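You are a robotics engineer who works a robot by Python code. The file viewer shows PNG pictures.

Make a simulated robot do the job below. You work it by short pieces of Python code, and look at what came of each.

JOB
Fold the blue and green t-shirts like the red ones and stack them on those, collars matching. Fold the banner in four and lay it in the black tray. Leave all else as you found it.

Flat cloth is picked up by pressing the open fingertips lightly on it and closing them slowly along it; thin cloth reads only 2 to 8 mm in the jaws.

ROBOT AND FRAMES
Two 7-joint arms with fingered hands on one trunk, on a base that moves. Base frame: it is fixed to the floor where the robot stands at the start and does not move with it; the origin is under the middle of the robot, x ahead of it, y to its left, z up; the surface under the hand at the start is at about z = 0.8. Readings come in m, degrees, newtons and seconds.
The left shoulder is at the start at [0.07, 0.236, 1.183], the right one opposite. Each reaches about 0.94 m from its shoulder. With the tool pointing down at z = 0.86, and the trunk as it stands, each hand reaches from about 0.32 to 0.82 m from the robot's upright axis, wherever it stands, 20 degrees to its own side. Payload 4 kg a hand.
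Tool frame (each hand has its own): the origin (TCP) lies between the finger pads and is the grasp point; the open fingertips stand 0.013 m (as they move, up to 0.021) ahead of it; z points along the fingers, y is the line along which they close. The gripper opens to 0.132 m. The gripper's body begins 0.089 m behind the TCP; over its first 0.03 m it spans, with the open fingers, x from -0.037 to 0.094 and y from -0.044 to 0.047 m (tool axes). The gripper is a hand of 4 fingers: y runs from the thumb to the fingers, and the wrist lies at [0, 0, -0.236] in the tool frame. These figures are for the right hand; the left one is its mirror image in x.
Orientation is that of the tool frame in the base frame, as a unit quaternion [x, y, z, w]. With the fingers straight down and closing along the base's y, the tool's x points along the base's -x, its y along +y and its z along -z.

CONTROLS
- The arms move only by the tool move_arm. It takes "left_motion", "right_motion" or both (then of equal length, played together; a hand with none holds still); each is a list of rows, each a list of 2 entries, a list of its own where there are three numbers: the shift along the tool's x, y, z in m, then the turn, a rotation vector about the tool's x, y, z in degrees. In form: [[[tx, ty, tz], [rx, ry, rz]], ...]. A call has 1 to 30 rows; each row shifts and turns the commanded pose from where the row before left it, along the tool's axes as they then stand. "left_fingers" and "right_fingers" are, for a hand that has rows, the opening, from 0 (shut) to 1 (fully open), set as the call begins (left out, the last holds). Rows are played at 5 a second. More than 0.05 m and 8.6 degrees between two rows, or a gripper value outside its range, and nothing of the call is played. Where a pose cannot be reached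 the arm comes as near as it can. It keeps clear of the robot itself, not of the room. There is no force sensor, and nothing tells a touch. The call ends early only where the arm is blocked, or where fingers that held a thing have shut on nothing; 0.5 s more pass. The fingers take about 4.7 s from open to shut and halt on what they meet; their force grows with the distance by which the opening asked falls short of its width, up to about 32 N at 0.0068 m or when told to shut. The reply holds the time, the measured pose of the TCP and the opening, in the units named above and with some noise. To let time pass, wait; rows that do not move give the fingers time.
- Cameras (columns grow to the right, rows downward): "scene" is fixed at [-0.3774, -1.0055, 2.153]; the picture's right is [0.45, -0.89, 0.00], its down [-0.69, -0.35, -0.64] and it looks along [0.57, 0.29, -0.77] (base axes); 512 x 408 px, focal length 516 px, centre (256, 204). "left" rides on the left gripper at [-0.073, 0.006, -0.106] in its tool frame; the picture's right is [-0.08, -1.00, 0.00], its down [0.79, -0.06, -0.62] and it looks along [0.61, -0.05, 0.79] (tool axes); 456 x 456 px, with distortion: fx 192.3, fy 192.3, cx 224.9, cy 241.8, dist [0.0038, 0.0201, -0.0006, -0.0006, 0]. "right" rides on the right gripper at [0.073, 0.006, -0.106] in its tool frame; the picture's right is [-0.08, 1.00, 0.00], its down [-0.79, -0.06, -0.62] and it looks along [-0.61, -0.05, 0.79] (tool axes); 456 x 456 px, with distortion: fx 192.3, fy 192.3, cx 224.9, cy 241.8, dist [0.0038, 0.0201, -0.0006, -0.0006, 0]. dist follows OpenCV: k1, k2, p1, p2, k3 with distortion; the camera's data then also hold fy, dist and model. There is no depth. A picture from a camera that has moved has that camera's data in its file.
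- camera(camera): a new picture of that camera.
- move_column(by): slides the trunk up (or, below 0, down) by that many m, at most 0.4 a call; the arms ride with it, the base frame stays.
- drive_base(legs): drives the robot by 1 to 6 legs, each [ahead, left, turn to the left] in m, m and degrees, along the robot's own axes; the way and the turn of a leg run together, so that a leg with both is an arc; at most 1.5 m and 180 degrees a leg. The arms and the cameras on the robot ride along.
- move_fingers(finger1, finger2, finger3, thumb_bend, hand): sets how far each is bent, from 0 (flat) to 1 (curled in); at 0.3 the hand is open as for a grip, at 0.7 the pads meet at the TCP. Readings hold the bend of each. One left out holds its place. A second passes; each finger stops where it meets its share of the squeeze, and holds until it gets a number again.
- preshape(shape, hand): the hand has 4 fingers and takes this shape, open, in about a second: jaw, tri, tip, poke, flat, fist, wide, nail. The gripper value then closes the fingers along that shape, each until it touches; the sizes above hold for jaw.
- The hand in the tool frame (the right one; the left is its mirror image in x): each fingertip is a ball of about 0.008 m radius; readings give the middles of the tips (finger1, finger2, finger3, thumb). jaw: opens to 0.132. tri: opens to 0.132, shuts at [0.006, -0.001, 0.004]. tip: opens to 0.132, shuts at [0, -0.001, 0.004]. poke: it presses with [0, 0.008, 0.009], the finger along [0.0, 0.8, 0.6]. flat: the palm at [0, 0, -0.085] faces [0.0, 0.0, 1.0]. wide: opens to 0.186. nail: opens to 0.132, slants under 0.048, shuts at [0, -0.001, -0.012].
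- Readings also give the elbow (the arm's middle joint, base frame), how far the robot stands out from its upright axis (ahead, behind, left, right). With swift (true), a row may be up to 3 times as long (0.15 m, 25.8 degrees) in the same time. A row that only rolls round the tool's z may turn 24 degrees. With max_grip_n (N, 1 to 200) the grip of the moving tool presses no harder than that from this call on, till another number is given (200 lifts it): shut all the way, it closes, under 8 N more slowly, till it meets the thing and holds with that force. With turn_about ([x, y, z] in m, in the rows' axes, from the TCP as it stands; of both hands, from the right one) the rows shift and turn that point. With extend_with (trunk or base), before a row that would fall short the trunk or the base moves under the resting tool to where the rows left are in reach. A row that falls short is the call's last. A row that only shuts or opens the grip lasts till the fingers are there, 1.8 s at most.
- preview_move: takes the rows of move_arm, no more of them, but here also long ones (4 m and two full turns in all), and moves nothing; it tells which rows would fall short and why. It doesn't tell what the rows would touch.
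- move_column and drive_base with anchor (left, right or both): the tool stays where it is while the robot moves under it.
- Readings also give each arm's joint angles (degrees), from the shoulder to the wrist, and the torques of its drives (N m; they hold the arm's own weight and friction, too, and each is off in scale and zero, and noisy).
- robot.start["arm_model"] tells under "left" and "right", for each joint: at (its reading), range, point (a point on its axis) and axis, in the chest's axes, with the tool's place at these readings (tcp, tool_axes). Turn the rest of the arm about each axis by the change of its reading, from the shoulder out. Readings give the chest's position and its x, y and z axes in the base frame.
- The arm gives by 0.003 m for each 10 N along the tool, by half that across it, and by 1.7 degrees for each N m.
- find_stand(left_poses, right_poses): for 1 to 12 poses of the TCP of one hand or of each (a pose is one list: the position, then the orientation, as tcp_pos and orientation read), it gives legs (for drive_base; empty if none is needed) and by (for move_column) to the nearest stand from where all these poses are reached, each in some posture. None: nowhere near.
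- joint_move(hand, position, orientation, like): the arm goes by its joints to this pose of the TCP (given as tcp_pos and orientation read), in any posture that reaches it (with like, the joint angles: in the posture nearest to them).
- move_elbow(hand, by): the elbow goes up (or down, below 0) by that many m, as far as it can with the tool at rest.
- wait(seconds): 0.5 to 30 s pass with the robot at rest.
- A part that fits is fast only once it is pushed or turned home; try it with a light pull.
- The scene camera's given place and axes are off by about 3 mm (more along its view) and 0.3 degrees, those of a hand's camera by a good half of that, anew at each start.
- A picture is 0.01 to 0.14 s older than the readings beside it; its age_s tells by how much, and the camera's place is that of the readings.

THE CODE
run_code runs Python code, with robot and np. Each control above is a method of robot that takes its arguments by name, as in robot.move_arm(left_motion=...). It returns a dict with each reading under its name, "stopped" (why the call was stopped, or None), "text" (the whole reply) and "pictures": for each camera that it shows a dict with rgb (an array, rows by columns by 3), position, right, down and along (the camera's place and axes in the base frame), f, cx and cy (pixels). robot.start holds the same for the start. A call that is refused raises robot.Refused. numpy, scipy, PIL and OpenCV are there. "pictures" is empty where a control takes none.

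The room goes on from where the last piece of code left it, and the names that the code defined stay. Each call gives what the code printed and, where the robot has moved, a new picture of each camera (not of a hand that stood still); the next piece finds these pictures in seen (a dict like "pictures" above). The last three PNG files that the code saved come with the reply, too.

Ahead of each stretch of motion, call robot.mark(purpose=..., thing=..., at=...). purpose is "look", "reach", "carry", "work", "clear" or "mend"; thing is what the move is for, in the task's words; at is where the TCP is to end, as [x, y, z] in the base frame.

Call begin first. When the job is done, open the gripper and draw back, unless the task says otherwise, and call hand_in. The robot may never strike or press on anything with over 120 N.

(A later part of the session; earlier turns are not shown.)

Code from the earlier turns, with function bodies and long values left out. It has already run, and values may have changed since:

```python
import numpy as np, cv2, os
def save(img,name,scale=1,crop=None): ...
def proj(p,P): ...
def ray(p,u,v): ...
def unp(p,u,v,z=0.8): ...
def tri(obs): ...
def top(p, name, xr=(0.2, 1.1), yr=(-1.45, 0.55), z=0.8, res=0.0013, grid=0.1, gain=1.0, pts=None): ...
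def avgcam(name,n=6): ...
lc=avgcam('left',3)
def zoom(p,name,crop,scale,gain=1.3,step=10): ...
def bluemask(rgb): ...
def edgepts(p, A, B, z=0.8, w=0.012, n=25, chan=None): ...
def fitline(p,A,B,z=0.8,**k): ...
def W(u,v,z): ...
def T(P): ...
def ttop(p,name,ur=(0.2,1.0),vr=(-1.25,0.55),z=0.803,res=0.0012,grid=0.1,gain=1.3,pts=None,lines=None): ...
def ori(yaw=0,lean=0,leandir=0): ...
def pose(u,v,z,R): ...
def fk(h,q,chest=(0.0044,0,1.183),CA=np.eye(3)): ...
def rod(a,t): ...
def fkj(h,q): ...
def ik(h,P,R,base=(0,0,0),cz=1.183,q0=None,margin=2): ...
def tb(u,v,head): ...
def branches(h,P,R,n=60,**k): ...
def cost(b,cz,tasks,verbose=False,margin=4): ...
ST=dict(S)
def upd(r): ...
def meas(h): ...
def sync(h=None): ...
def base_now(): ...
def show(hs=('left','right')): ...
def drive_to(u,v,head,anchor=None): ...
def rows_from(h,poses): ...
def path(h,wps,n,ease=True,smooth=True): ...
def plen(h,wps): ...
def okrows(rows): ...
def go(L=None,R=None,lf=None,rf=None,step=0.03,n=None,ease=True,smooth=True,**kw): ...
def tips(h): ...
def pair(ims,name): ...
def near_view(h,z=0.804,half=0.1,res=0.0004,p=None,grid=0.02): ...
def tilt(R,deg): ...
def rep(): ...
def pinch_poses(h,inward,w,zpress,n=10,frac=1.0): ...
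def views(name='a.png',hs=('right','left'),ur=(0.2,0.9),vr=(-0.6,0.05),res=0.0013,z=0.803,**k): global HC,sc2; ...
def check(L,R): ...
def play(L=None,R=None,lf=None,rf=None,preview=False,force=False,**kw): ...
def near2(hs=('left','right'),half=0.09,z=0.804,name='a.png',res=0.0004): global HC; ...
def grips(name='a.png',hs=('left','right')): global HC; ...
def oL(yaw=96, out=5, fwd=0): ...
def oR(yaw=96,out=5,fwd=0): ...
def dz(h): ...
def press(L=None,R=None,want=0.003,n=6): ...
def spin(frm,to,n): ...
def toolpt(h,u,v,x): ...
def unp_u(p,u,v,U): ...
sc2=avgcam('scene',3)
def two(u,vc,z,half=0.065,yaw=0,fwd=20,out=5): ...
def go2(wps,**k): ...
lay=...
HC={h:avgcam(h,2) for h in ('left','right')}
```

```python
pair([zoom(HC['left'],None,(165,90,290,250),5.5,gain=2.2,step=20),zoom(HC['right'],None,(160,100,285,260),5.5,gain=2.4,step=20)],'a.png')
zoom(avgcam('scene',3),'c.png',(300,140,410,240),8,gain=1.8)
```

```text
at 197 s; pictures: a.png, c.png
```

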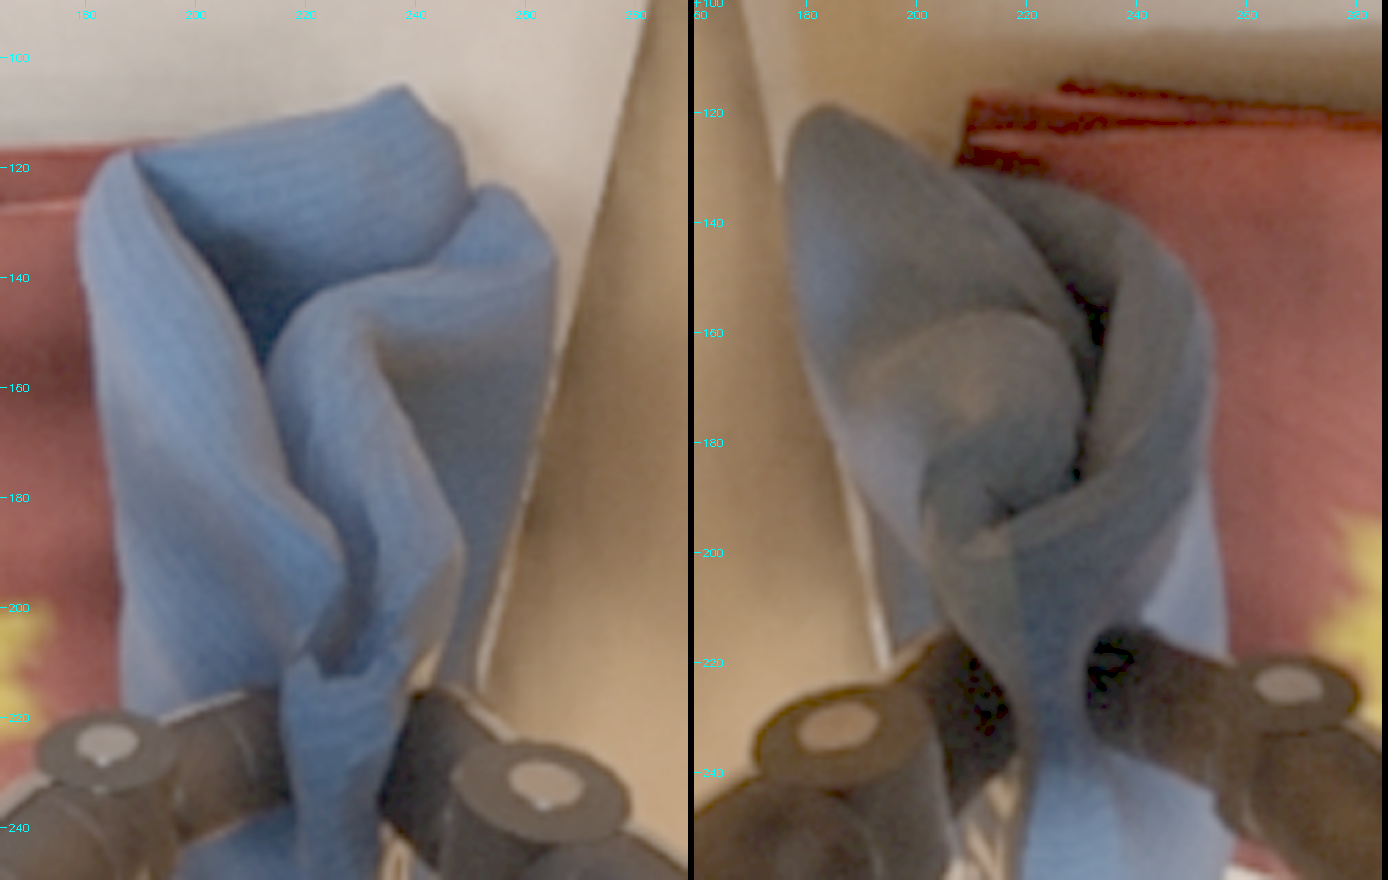

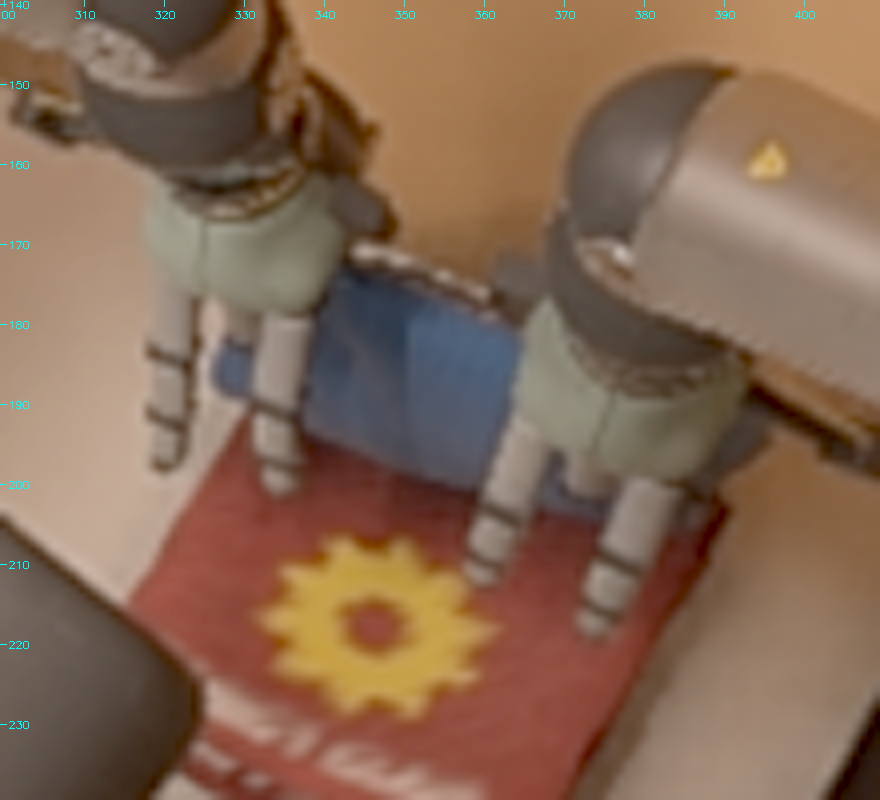

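```python
r=go2([two(0.725,-0.733,0.945,yaw=2,fwd=29),two(0.685,-0.735,0.90,yaw=2,fwd=27),two(0.668,-0.736,0.866,yaw=2,fwd=25)],n=11); show()
HC={h:avgcam(h,2) for h in ('left','right')}
pair([ttop(q,None,ur=(0.6,0.97),vr=(-0.9,-0.58),res=0.0007,grid=0.05,z=0.845,gain=1.8) for q in (HC['left'],HC['right'])],'b.png')
```

```text
left T [ 0.6662 -0.673   0.8656] cmd [ 0.6657 -0.671   0.866 ] w 0.0022 y [-0.91 -0.03 -0.42] z [ 0.42 -0.07 -0.9 ] q [113, 21, -123, 119, -56, -18, 5]
right T [ 0.671  -0.803   0.8659] cmd [ 0.6703 -0.801   0.866 ] w 0.0011 y [-0.91 -0.03 -0.42] z [ 0.42  0.1  -0.9 ] q [116, 18, -127, 118, -50, -16, 2]
base T [ 0.135 -0.747] 0.6 chest z 1.1834 clock 199.3
at 199 s; pictures: scene, right, left, b.png
```

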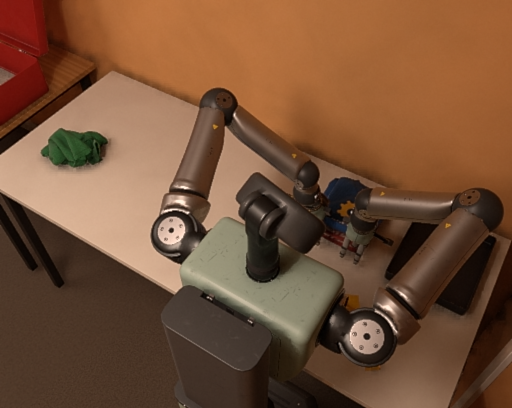

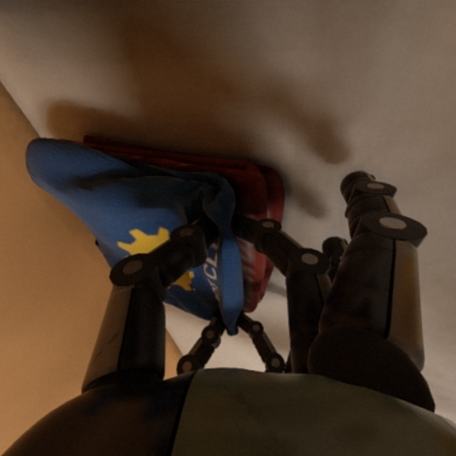

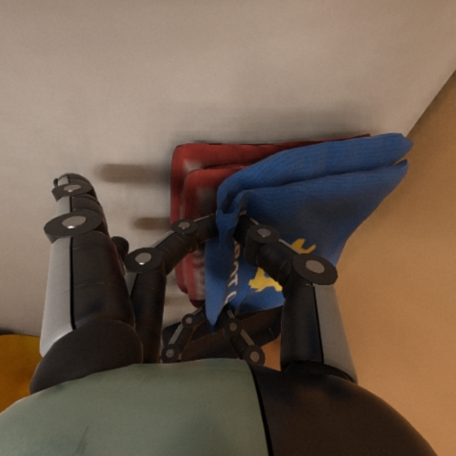

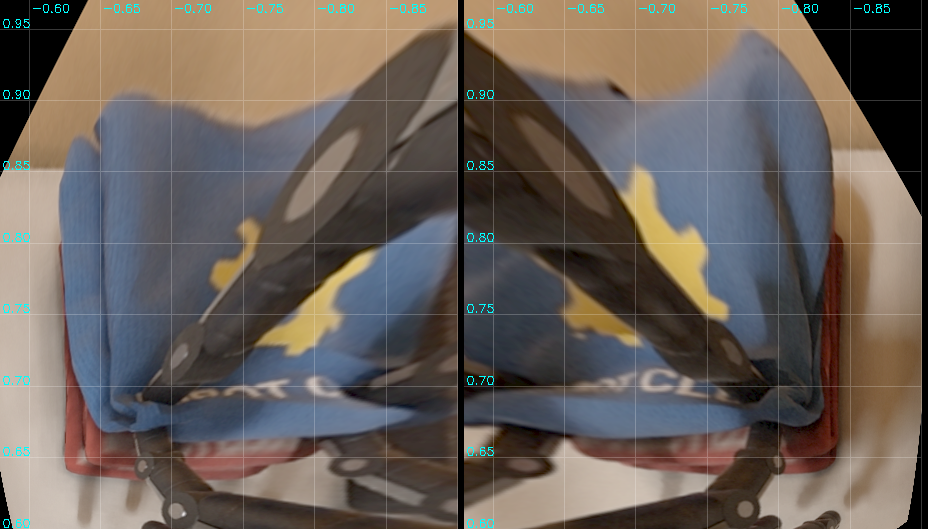

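```python
sc2=avgcam('scene',4)
zoom(sc2,'c.png',(300,160,400,260),9,gain=2.0)
pair([zoom(HC['left'],None,(260,110,430,280),4.2,gain=2.2,step=20),zoom(HC['right'],None,(15,115,185,285),4.2,gain=2.4,step=20)],'a.png')
for q in ((47,150),(96,245)): print(q,[T(unp(HC['right'],*q,z)).round(3) for z in (0.85,0.86,0.87,0.88)])
for q in ((408,165),(345,245)): print(q,[T(unp(HC['left'],*q,z)).round(3) for z in (0.85,0.86,0.87,0.88)])
```

```text
(47, 150) [array([ 0.858, -0.829,  0.85 ]), array([ 0.835, -0.835,  0.86 ]), array([ 0.813, -0.84 ,  0.87 ]), array([ 0.79 , -0.846,  0.88 ])]
(96, 245) [array([ 0.9  , -0.689,  0.85 ]), array([ 0.873, -0.708,  0.86 ]), array([ 0.847, -0.727,  0.87 ]), array([ 0.82 , -0.746,  0.88 ])]
(408, 165) [array([ 0.882, -0.65 ,  0.85 ]), array([ 0.857, -0.644,  0.86 ]), array([ 0.831, -0.639,  0.87 ]), array([ 0.806, -0.633,  0.88 ])]
(345, 245) [array([ 0.876, -0.763,  0.85 ]), array([ 0.851, -0.746,  0.86 ]), array([ 0.826, -0.73 ,  0.87 ]), array([ 0.801, -0.714,  0.88 ])]
at 199 s; pictures: c.png, a.png
```

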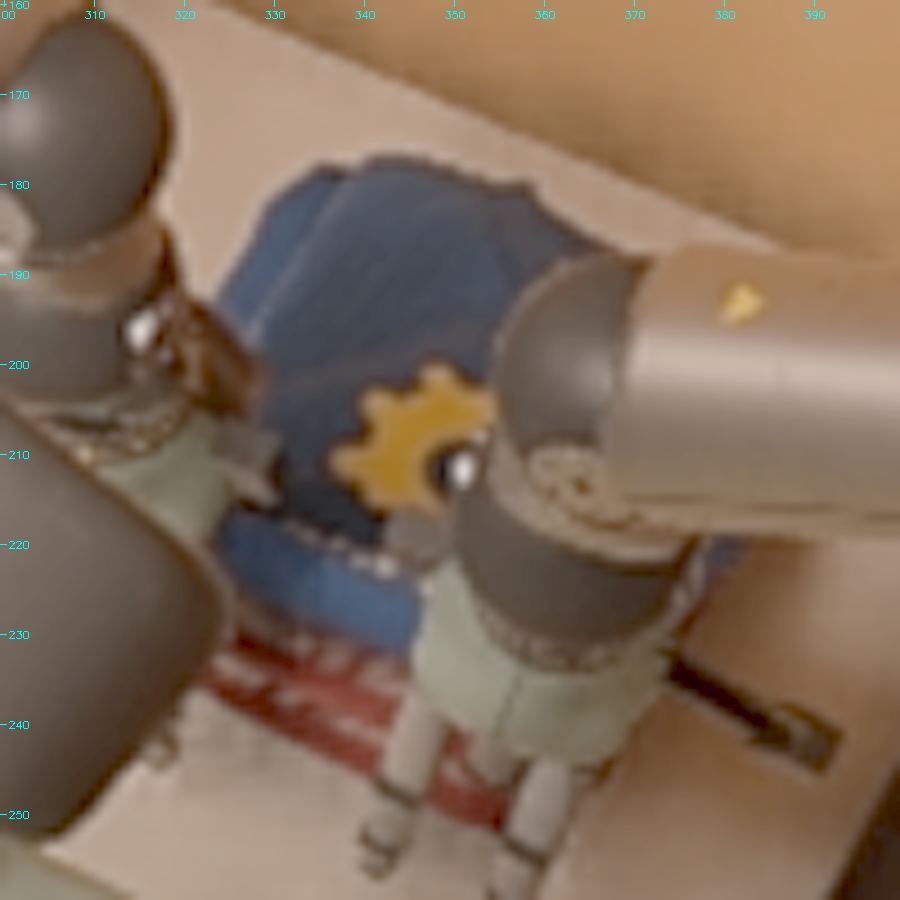

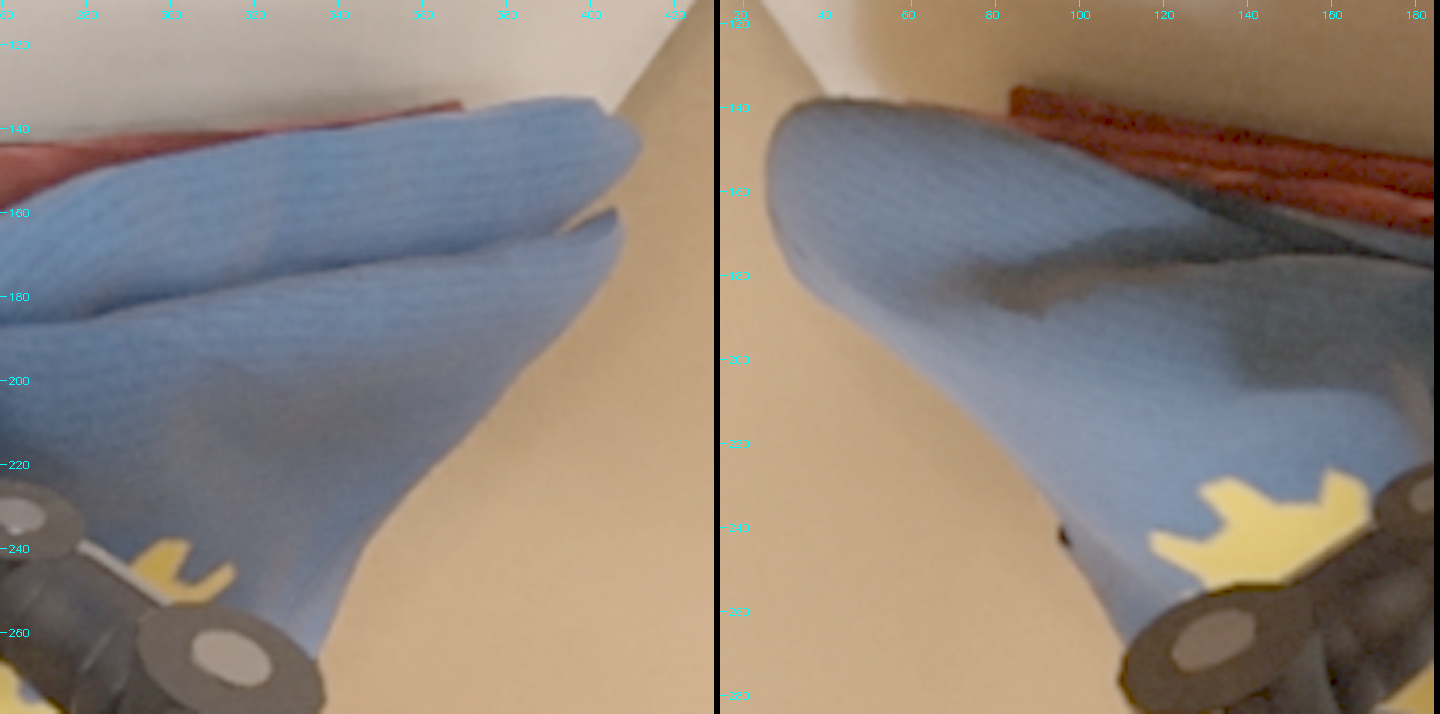

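```python
X,e=tri([(HC['right'],96,241),(sc2,358.3,180)]);print('collar tip L',T(X).round(3),e)
X,e=tri([(HC['left'],406,160),(sc2,342,177)]);print('shoulder L?',T(X).round(3),e)
X,e=tri([(HC['left'],411,144),(sc2,335,178)]);print('hem L?',T(X).round(3),e)
X,e=tri([(HC['left'],301,239),(sc2,341,203)]);print('gear tooth',T(X).round(3),e)
X,e=tri([(HC['right'],117,238),(sc2,348,200)]);print('gear tooth',T(X).round(3),e)
```

```text
collar tip L [ 0.894 -0.702  0.851] [array([-2.6, -0.9]), array([-0.9,  0.4])]
shoulder L? [ 0.889 -0.648  0.842] [array([-0.6,  0.2]), array([-0. , -0.1])]
hem L? [ 0.868 -0.631  0.846] [array([-0.2,  0.1]), array([-0. , -0.1])]
gear tooth [ 0.756 -0.705  0.866] [array([5.2, 0.2]), array([-0.1,  1.4])]
gear tooth [ 0.819 -0.72   0.845] [array([13.4,  4.4]), array([ 4.3, -2.2])]
at 199 s; pictures: none, as the robot has not moved
```

```python
r=go2([two(0.663,-0.736,0.856,yaw=2,fwd=25)],n=3)
robot.mark(purpose='clear',thing='blue t-shirt',at=list(map(float,W(0.60,-0.65,0.95))))
r=go2([two(0.658,-0.736,0.858,yaw=2,fwd=24)],n=6,lf=0.04,rf=0.04,ease=False)
r=go2([two(0.632,-0.737,0.859,yaw=2,fwd=22),two(0.605,-0.737,0.87,yaw=2,fwd=18),two(0.60,-0.737,0.93,half=0.085,yaw=2,fwd=14),two(0.62,-0.737,0.99,half=0.12,yaw=0,fwd=10)],n=12); show()
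HC={h:avgcam(h,2) for h in ('left','right')}
pair([ttop(q,None,ur=(0.6,0.97),vr=(-0.9,-0.58),res=0.0007,grid=0.05,z=0.85,gain=1.8) for q in (avgcam('scene',3),HC['left'],HC['right'])],'b.png')
```

```text
left T [ 0.621  -0.6193  0.9896] cmd [ 0.62  -0.617  0.99 ] w 0.041 y [-0.99 -0.   -0.17] z [ 0.17 -0.08 -0.98] q [130, 34, -117, 122, -64, 16, -4]
right T [ 0.6206 -0.8597  0.9888] cmd [ 0.62  -0.857  0.99 ] w 0.0418 y [-0.98 -0.   -0.18] z [ 0.18  0.09 -0.98] q [132, 31, -120, 122, -60, 16, -1]
base T [ 0.135 -0.747] 0.6 chest z 1.1832 clock 205.0
at 205 s; pictures: scene, right, left, b.png
```

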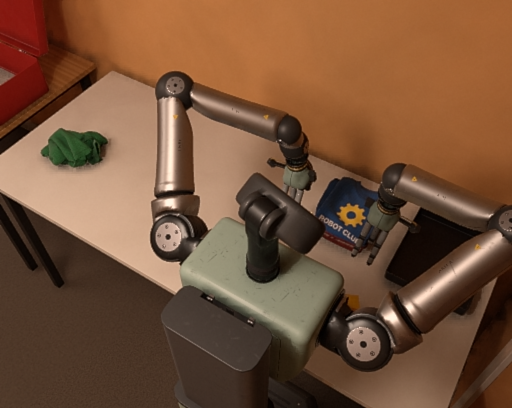

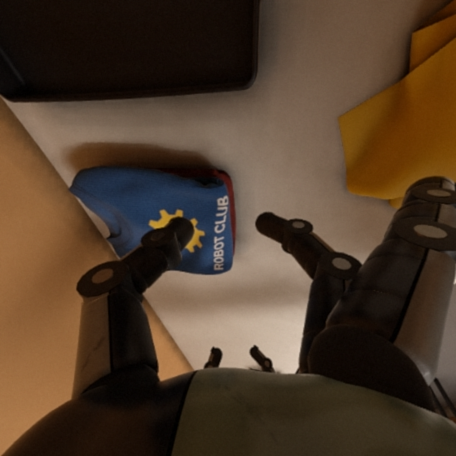

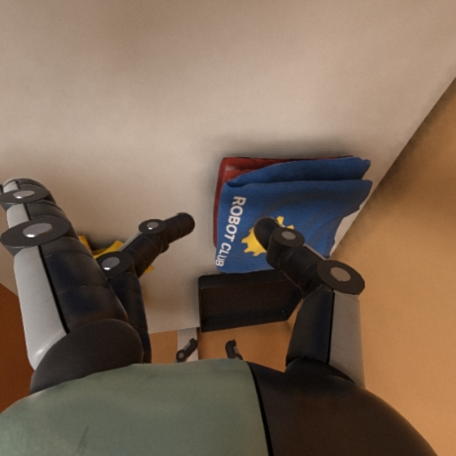

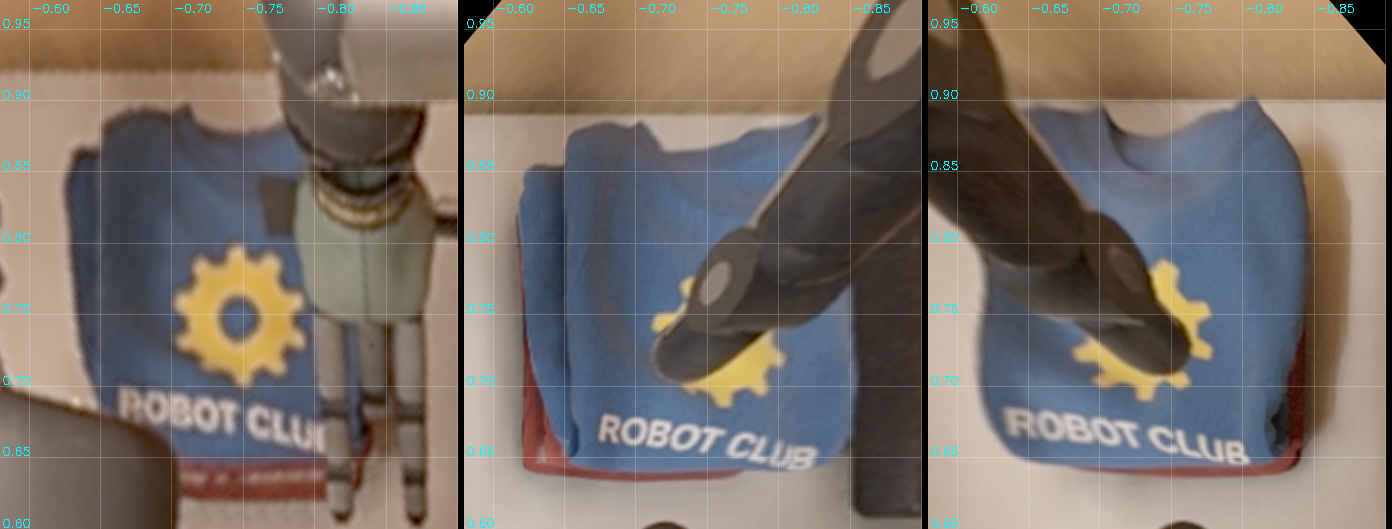

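```python
robot.mark(purpose='reach',thing='green t-shirt',at=list(map(float,W(0.58,0.22,0.85))))
scA=avgcam('scene',4)
drive_to(0.05,-0.02,0.0); show()
HC0={h:avgcam(h,3) for h in ('left','right')}
r=go([(0.56,0.25,0.965,ori(40))],None,n=9); show(['left'])
lB=avgcam('left',4); sc2=avgcam('scene',4)
pair([zoom(scA,None,(30,115,120,180),8,gain=2.0),zoom(HC0['right'],None,(150,230,330,370),4,gain=2.0,step=20)],'a.png')
zoom(lB,'b.png',(100,60,350,300),4.5,gain=2.0,step=20)
```

```text
left T [0.5427 0.1066 0.9897] cmd [0.5427 0.1066 0.9897] w 0.041 y [-0.99  0.01 -0.17] z [ 0.17 -0.08 -0.98] q [130, 34, -117, 122, -64, 16, -4]
right T [ 0.5394 -0.1328  0.9889] cmd [ 0.5394 -0.1328  0.9889] w 0.0418 y [-0.98  0.01 -0.18] z [ 0.18  0.09 -0.98] q [132, 31, -120, 122, -60, 16, -1]
base T [ 0.061 -0.014] -0.4 chest z 1.1832 clock 209.2
left T [0.5603 0.2516 0.9652] cmd [0.56  0.25  0.965] w 0.041 y [-0.65  0.76 -0.  ] z [-0.   -0.01 -1.  ] q [132, 43, -130, 111, -70, 24, -78]
base T [ 0.061 -0.014] -0.4 chest z 1.1825 clock 211.4
at 211 s; pictures: scene, right, left, a.png, b.png
```

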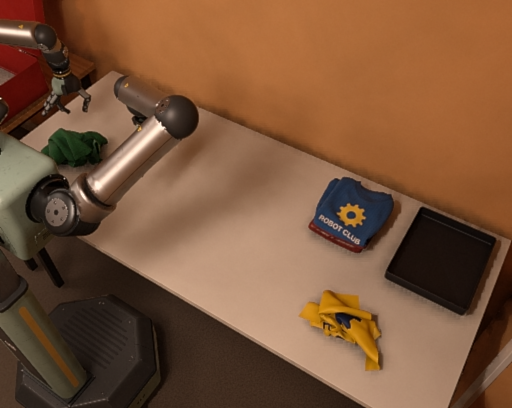

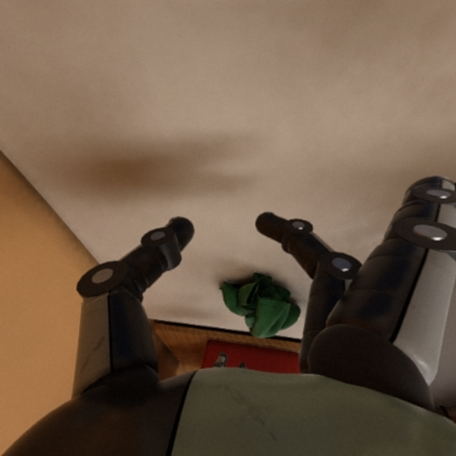

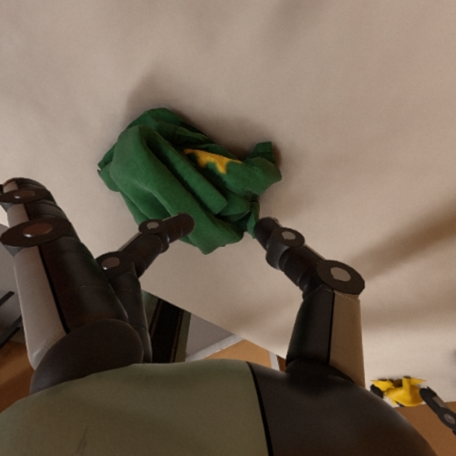

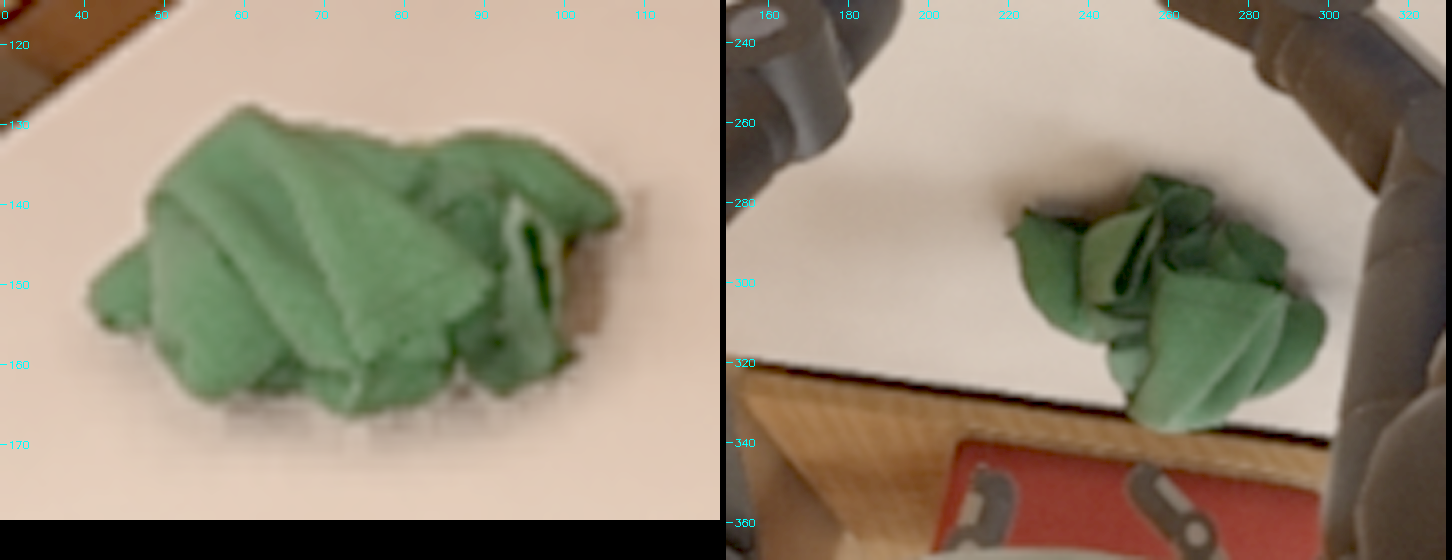

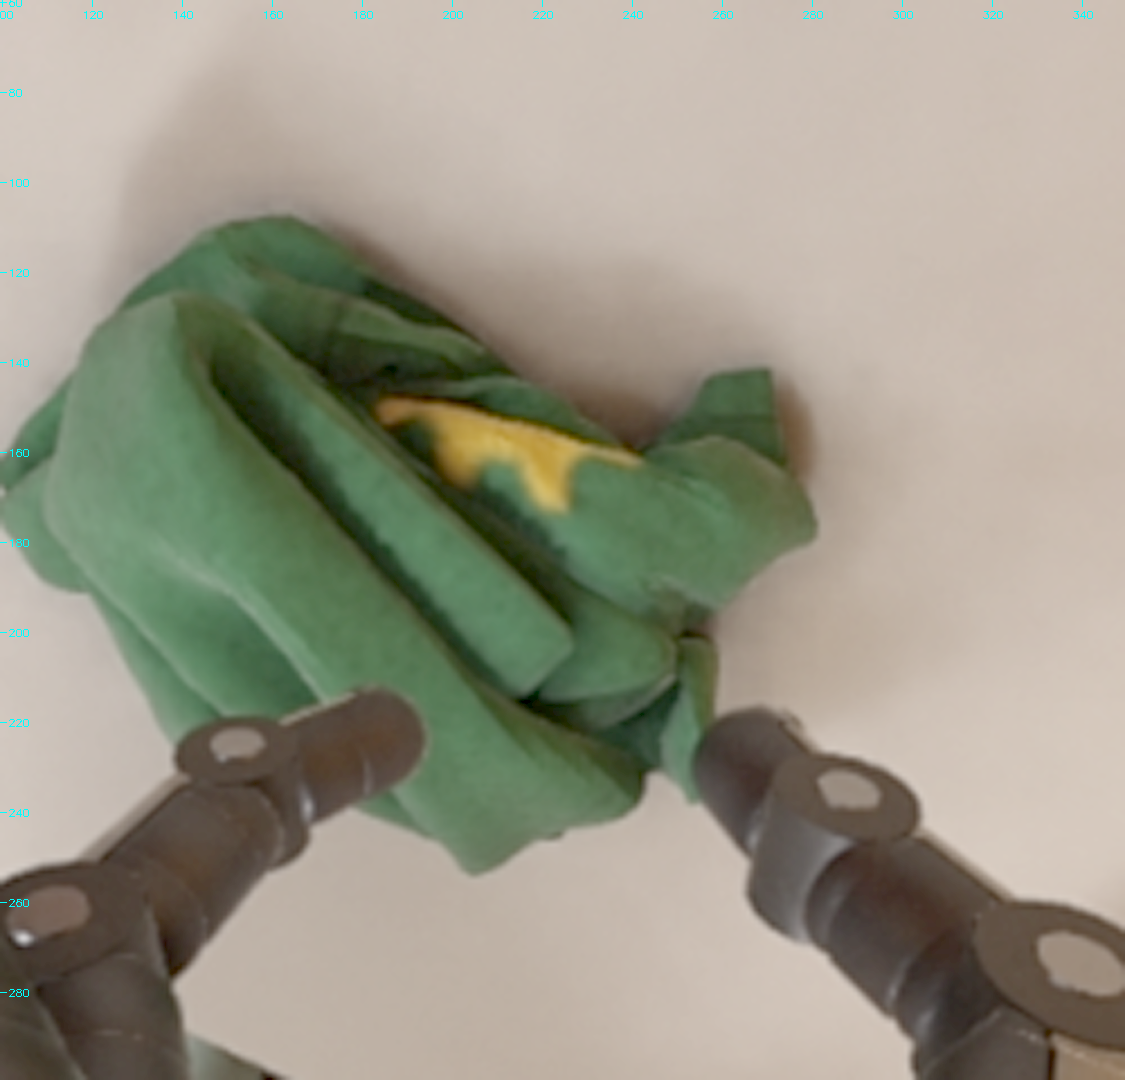

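```python
for nm,a,b in (('corner A',(265.5,185),(226.5,203)),('edge start',(168,168),(140,126)),('fold tip',(273,246),(205,253.5)),('tip2',(302,211),(242,235)),('far cuff',(280.5,98),(270.5,141.5)),('far tip',(312.5,126),(280.5,178)),('sleeve2 top',(300,167),(256,202)),('sleeve2 low',(313,205),(254,237)),('A low',(261,206),(217,214)),('print',(249,161),(225,173))):
    X,e=tri([(lc,*a),(lB,*b)]);print(nm,T(X).round(3),e,'scene px',proj(scA,X).round(0),'right px',proj(HC0['right'],X).round(0))
ttop(lB,'a.png',ur=(0.38,0.7),vr=(0.1,0.42),res=0.0004,grid=0.02,z=0.85,gain=2)
```

```text
corner A [0.546 0.234 0.878] [array([-0.2,  1.4]), array([ 0.7, -1.1])] scene px [[ 81. 134.]] right px [[244. 318.]]
edge start [0.516 0.352 0.796] [array([-0.1,  1.6]), array([ 1. , -1.4])] scene px [[ 58. 143.]] right px [[257. 311.]]
fold tip [0.467 0.198 0.873] [array([-0. , -0.3]), array([-0.1,  0.2])] scene px [[ 72. 152.]] right px [[280. 313.]]
tip2 [0.512 0.169 0.848] [array([-0.3, -1.1]), array([-0.2,  1. ])] scene px [[ 89. 152.]] right px [[260. 294.]]
far cuff [0.617 0.224 0.796] [array([-0.1,  0.6]), array([ 0.3, -0.4])] scene px [[101. 140.]] right px [[220. 284.]]
far tip [0.599 0.182 0.81 ] [array([-0. ,  0.2]), array([ 0.1, -0.1])] scene px [[106. 144.]] right px [[225. 280.]]
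sleeve2 top [0.549 0.17  0.792] [array([-0. ,  0.4]), array([ 0.2, -0.3])] scene px [[100. 157.]] right px [[246. 273.]]
sleeve2 low [0.539 0.182 0.889] [array([-0. , -0.5]), array([-0.2,  0.4])] scene px [[ 89. 138.]] right px [[246. 312.]]
A low [0.535 0.239 0.899] [array([-0.3, -1.3]), array([-0.3,  1.2])] scene px [[ 76. 131.]] right px [[248. 328.]]
print [0.562 0.253 0.86 ] [array([0. , 0.3]), array([ 0.1, -0.2])] scene px [[ 81. 133.]] right px [[238. 314.]]
at 211 s; pictures: a.png
```

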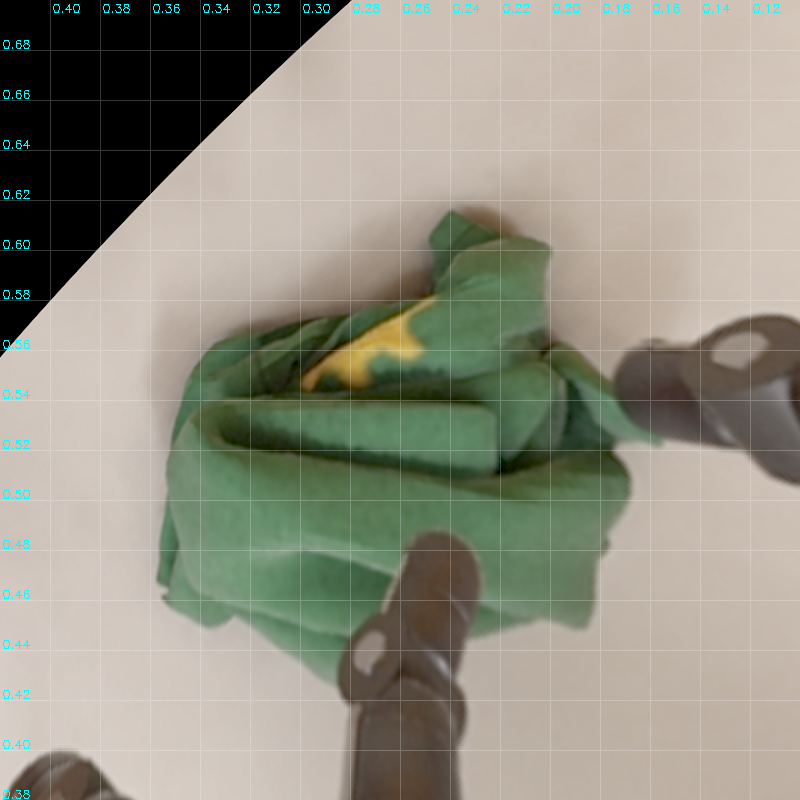

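```python
Lw=[(0.56,0.36,0.99,ori(20))]; Rw=[(0.53,0.10,0.93,ori(90,12,90))]
r=go(Lw,Rw,n=11); show()
rC=avgcam('right',5); lC=avgcam('left',5)
zoom(rC,'a.png',(130,130,370,350),5,gain=2.2,step=20)
zoom(lC,'b.png',(200,80,400,280),5,gain=2.2,step=20)
```

```text
left T [0.56   0.3618 0.9894] cmd [0.56 0.36 0.99] w 0.041 y [-0.34  0.94  0.  ] z [-0.  0. -1.] q [140, 52, -139, 105, -77, 25, -117]
right T [0.5304 0.1023 0.9291] cmd [0.53 0.1  0.93] w 0.0418 y [-1. -0.  0.] z [-0.    0.2  -0.98] q [116, 1, -112, 96, -53, 23, 10]
base T [ 0.061 -0.014] -0.4 chest z 1.1826 clock 214.4
at 214 s; pictures: scene, right, left, a.png, b.png
```

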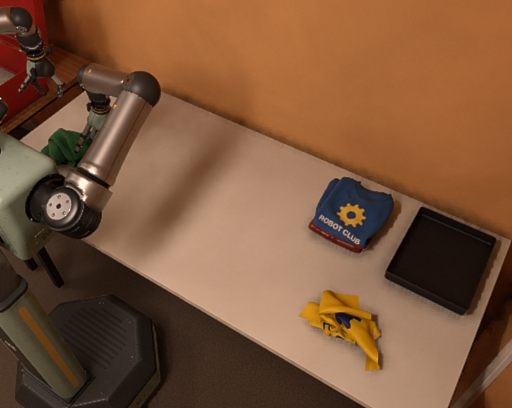

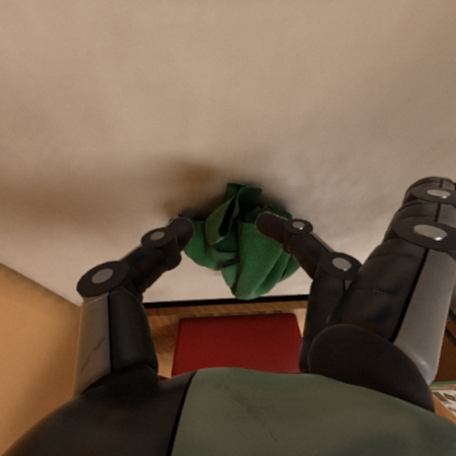

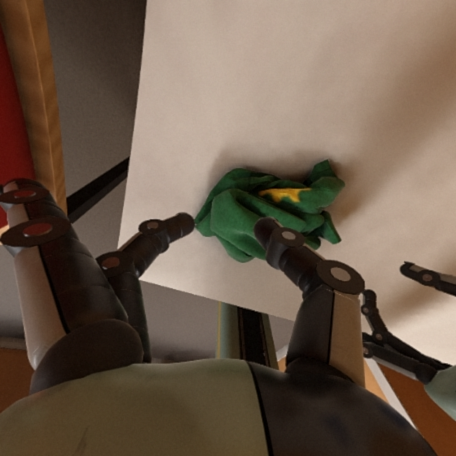

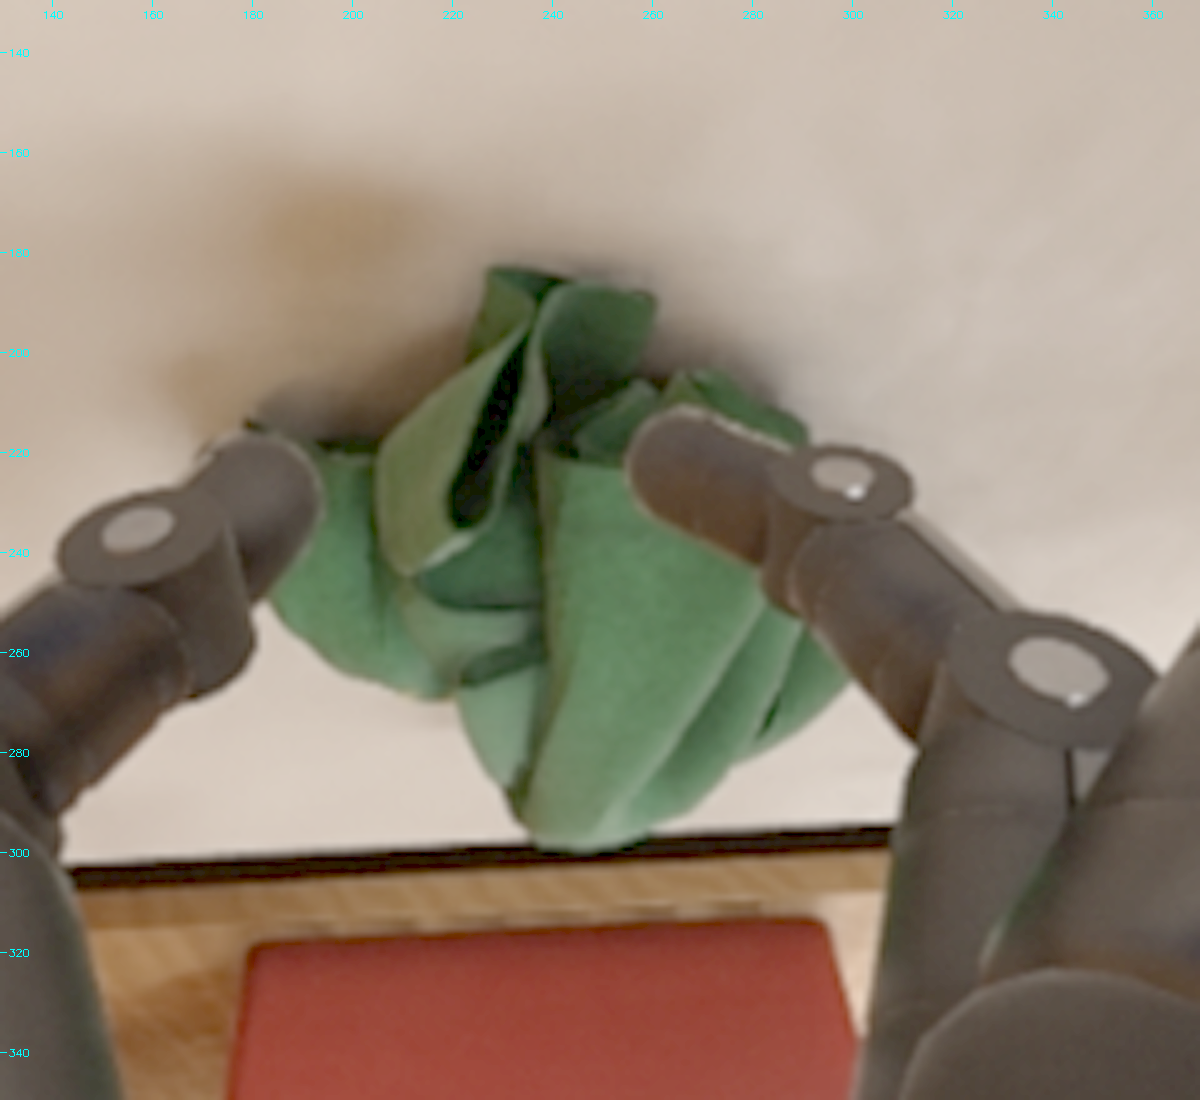

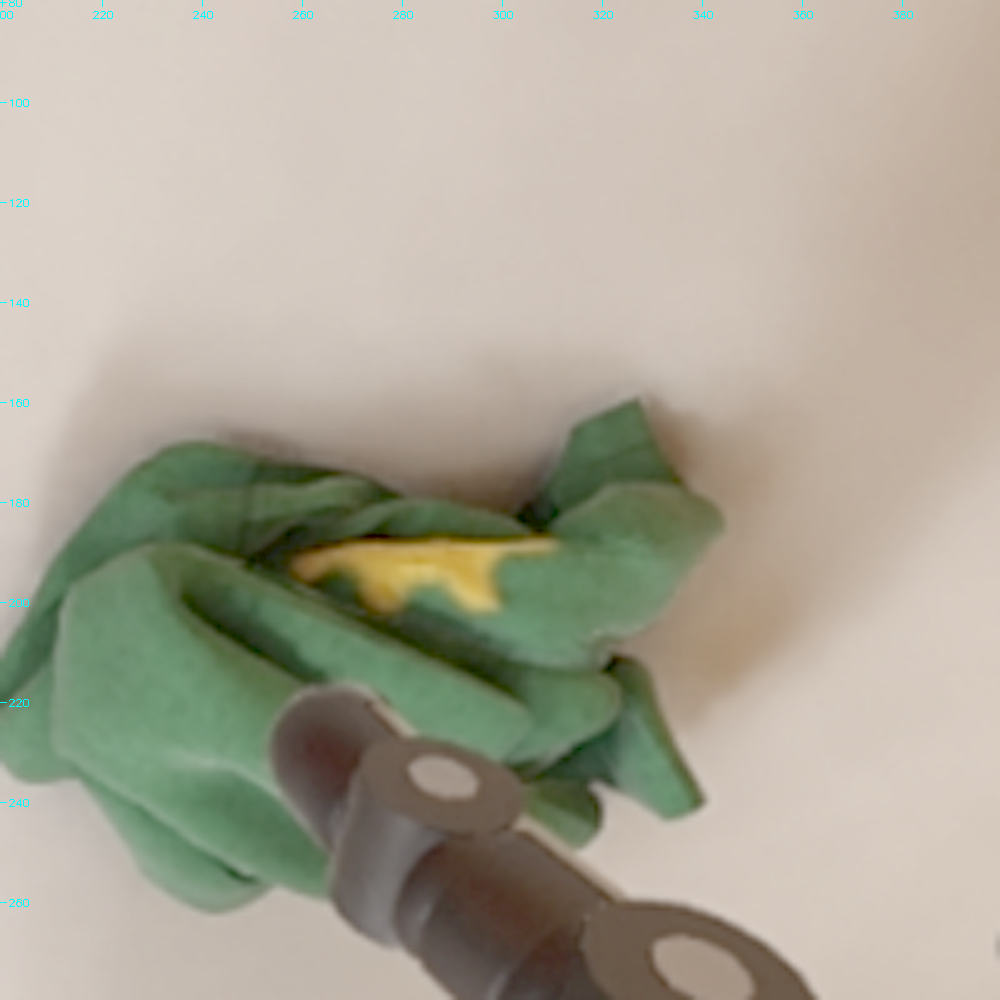

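```python
for nm,o in (('A',[(rC,220.5,267),(lB,226.5,203),(lC,305.5,222.5),(lc,265.5,185)]),('A near end',[(rC,238,262.5),(lB,217,214),(lc,261,206)]),('top piece corner',[(rC,238,221),(lB,242,235),(lc,302,211),(lC,320,245)]),('loop top',[(rC,212,244),(lc,322,197),(lC,341,239.5)]),('far cuff',[(rC,179,214.5),(lc,280.5,98),(lC,327.5,159.5)]),('under pleat',[(rC,213,251),(lB,249,205),(lC,323,220)])):
    X,e=tri(o);print(nm,T(X).round(3),e)
def enh(p,name,crop,scale):
    g=p['rgb'][crop[1]:crop[3],crop[0]:crop[2],1].astype(np.float32)
    g=np.log(g+3); d=g-cv2.GaussianBlur(g,(0,0),2.5); d=np.clip(128+d*900,0,255).astype(np.uint8)
    im=cv2.resize(d,None,fx=scale,fy=scale,interpolation=cv2.INTER_CUBIC); return np.dstack([im]*3)
pair([enh(lB,None,(120,100,290,260),4.5),enh(rC,None,(170,170,310,310),5)],'a.png')
```

```text
A [0.545 0.233 0.874] [array([ 0.6, -0.1]), array([ 0.4, -1.7]), array([0.9, 0.5]), array([-0.5,  1. ])]
A near end [0.521 0.229 0.871] [array([-0.3, -0. ]), array([-1.5,  0.8]), array([ 0.9, -1.2])]
top piece corner [0.515 0.171 0.852] [array([3.3, 1.2]), array([0.6, 1. ]), array([ 0.4, -1.6]), array([ 0.5, -1.5])]
loop top [0.547 0.174 0.881] [array([2.4, 0.2]), array([-0.9, -1.4]), array([ 2.1, -0.1])]
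far cuff [0.616 0.217 0.779] [array([-2. ,  0.7]), array([2.5, 3.2]), array([-2.8, -0.8])]
under pleat [0.555 0.208 0.864] [array([-1.3, -0.3]), array([-1.4,  0.6]), array([0.2, 0.1])]
at 214 s; pictures: a.png
```

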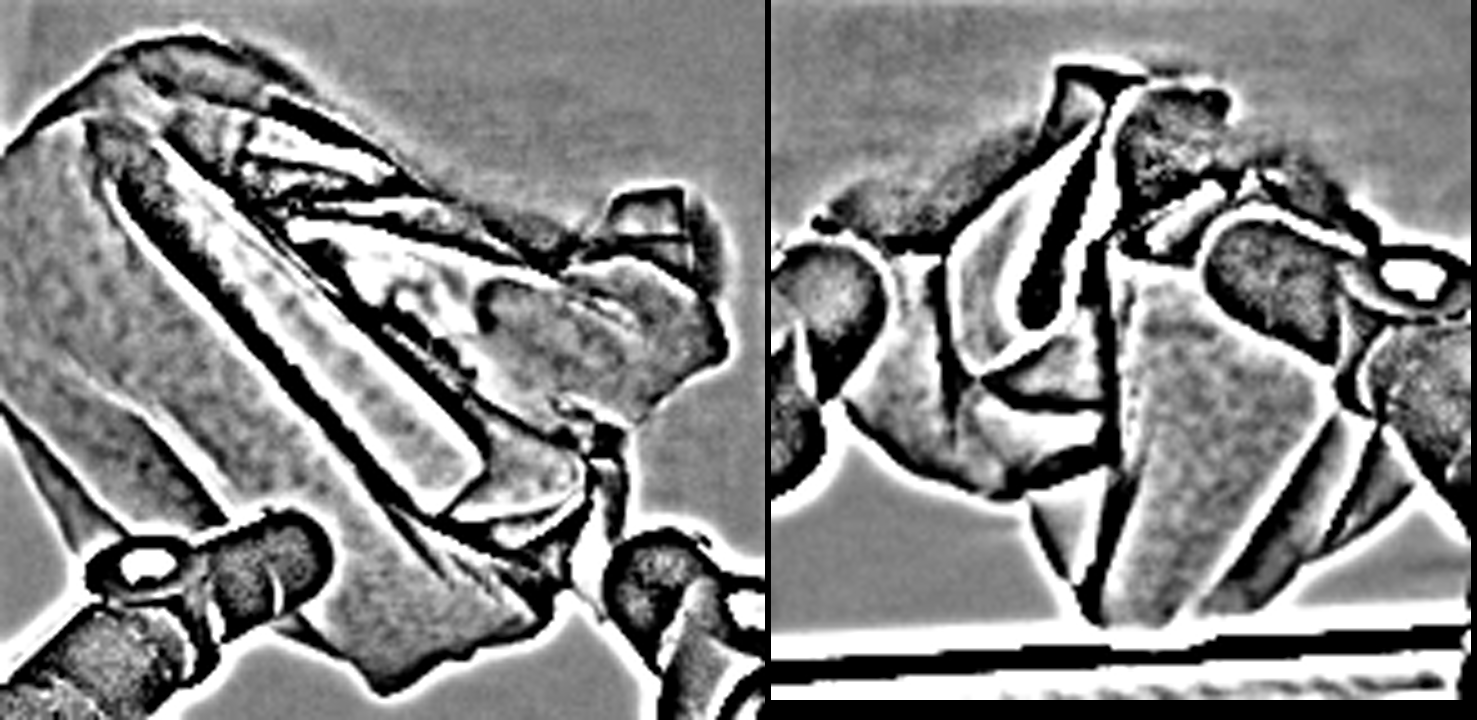

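```python
robot.mark(purpose='reach',thing='green t-shirt',at=list(map(float,W(0.546,0.178,0.868))))
QR=ori(90,15,90)
r=go(None,[(0.544,0.16,0.905,QR),(0.546,0.178,0.868,QR)],rf=0.036,n=8)
pA=avgcam('right',2)
r=go(None,[(0.546,0.178,0.868,QR)],rf=0,n=8,max_grip_n=14); print(ST['right_width'],ST['right_fingertips'])
pB=avgcam('right',2)
pair([zoom(q,None,(130,130,320,310),3.5,gain=2.2,step=20) for q in (pA,pB)],'a.png')
```

```text
0.0 [[0.0232, 0.0799, 0.0029], [0.0006, 0.0081, 0.0068], [-0.0233, 0.0785, 0.0039], [0.0001, -0.0081, 0.0058]]
at 221 s; pictures: scene, right, a.png
```

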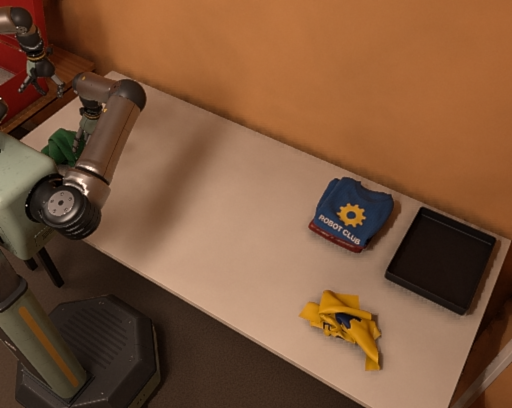

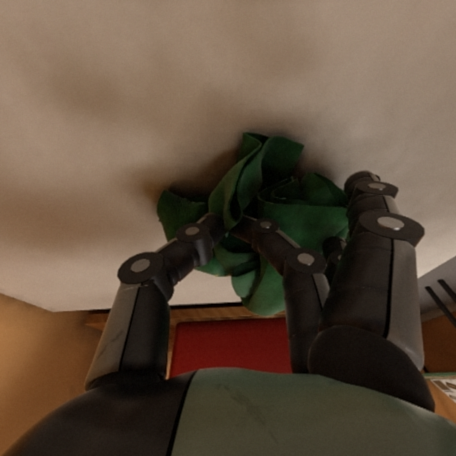

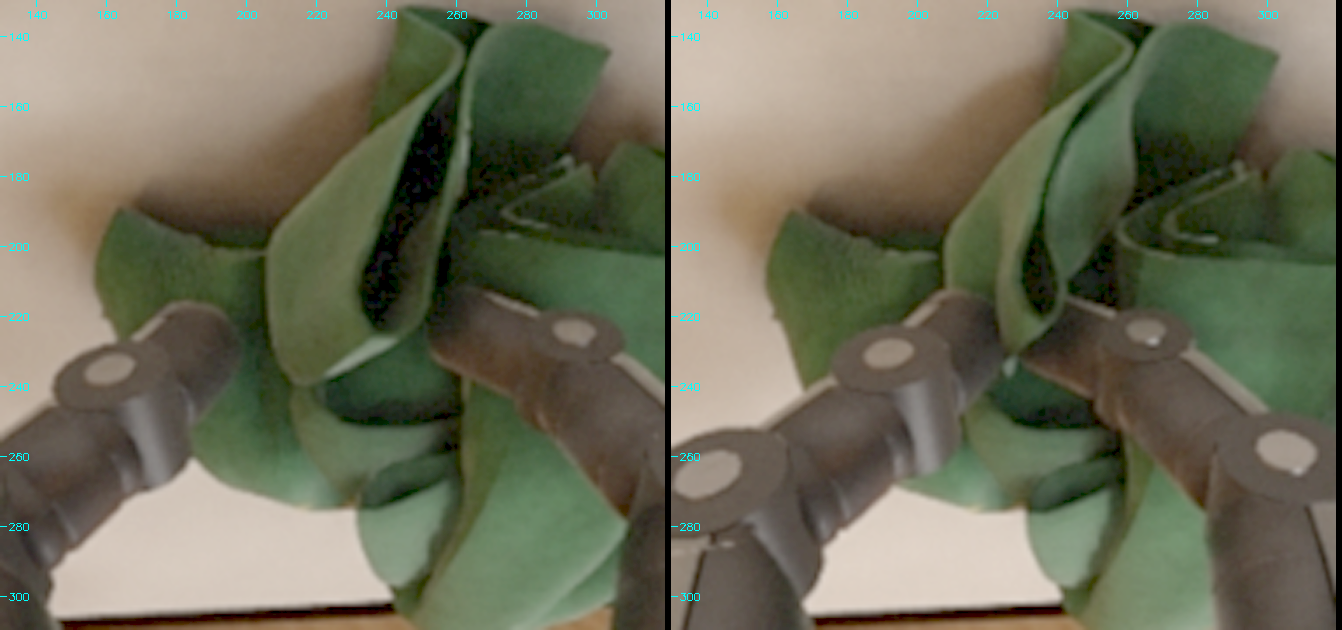

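```python
robot.mark(purpose='work',thing='green t-shirt',at=list(map(float,W(0.6,-0.1,1.3))))
r=go(None,[(0.547,0.17,0.90,QR),(0.55,0.13,0.96,QR)],n=7); show()
```

```text
left T [0.5599 0.3615 0.9894] cmd [0.56 0.36 0.99] w 0.041 y [-0.34  0.94  0.  ] z [-0.  0. -1.] q [140, 52, -139, 105, -77, 25, -117]
right T [0.5495 0.131  0.9607] cmd [0.55 0.13 0.96] w 0.0 y [-1.  0. -0.] z [ 0.    0.26 -0.97] q [117, -1, -110, 89, -53, 26, 8]
base T [ 0.061 -0.014] -0.4 chest z 1.1825 clock 222.5
at 223 s; pictures: scene, right
```

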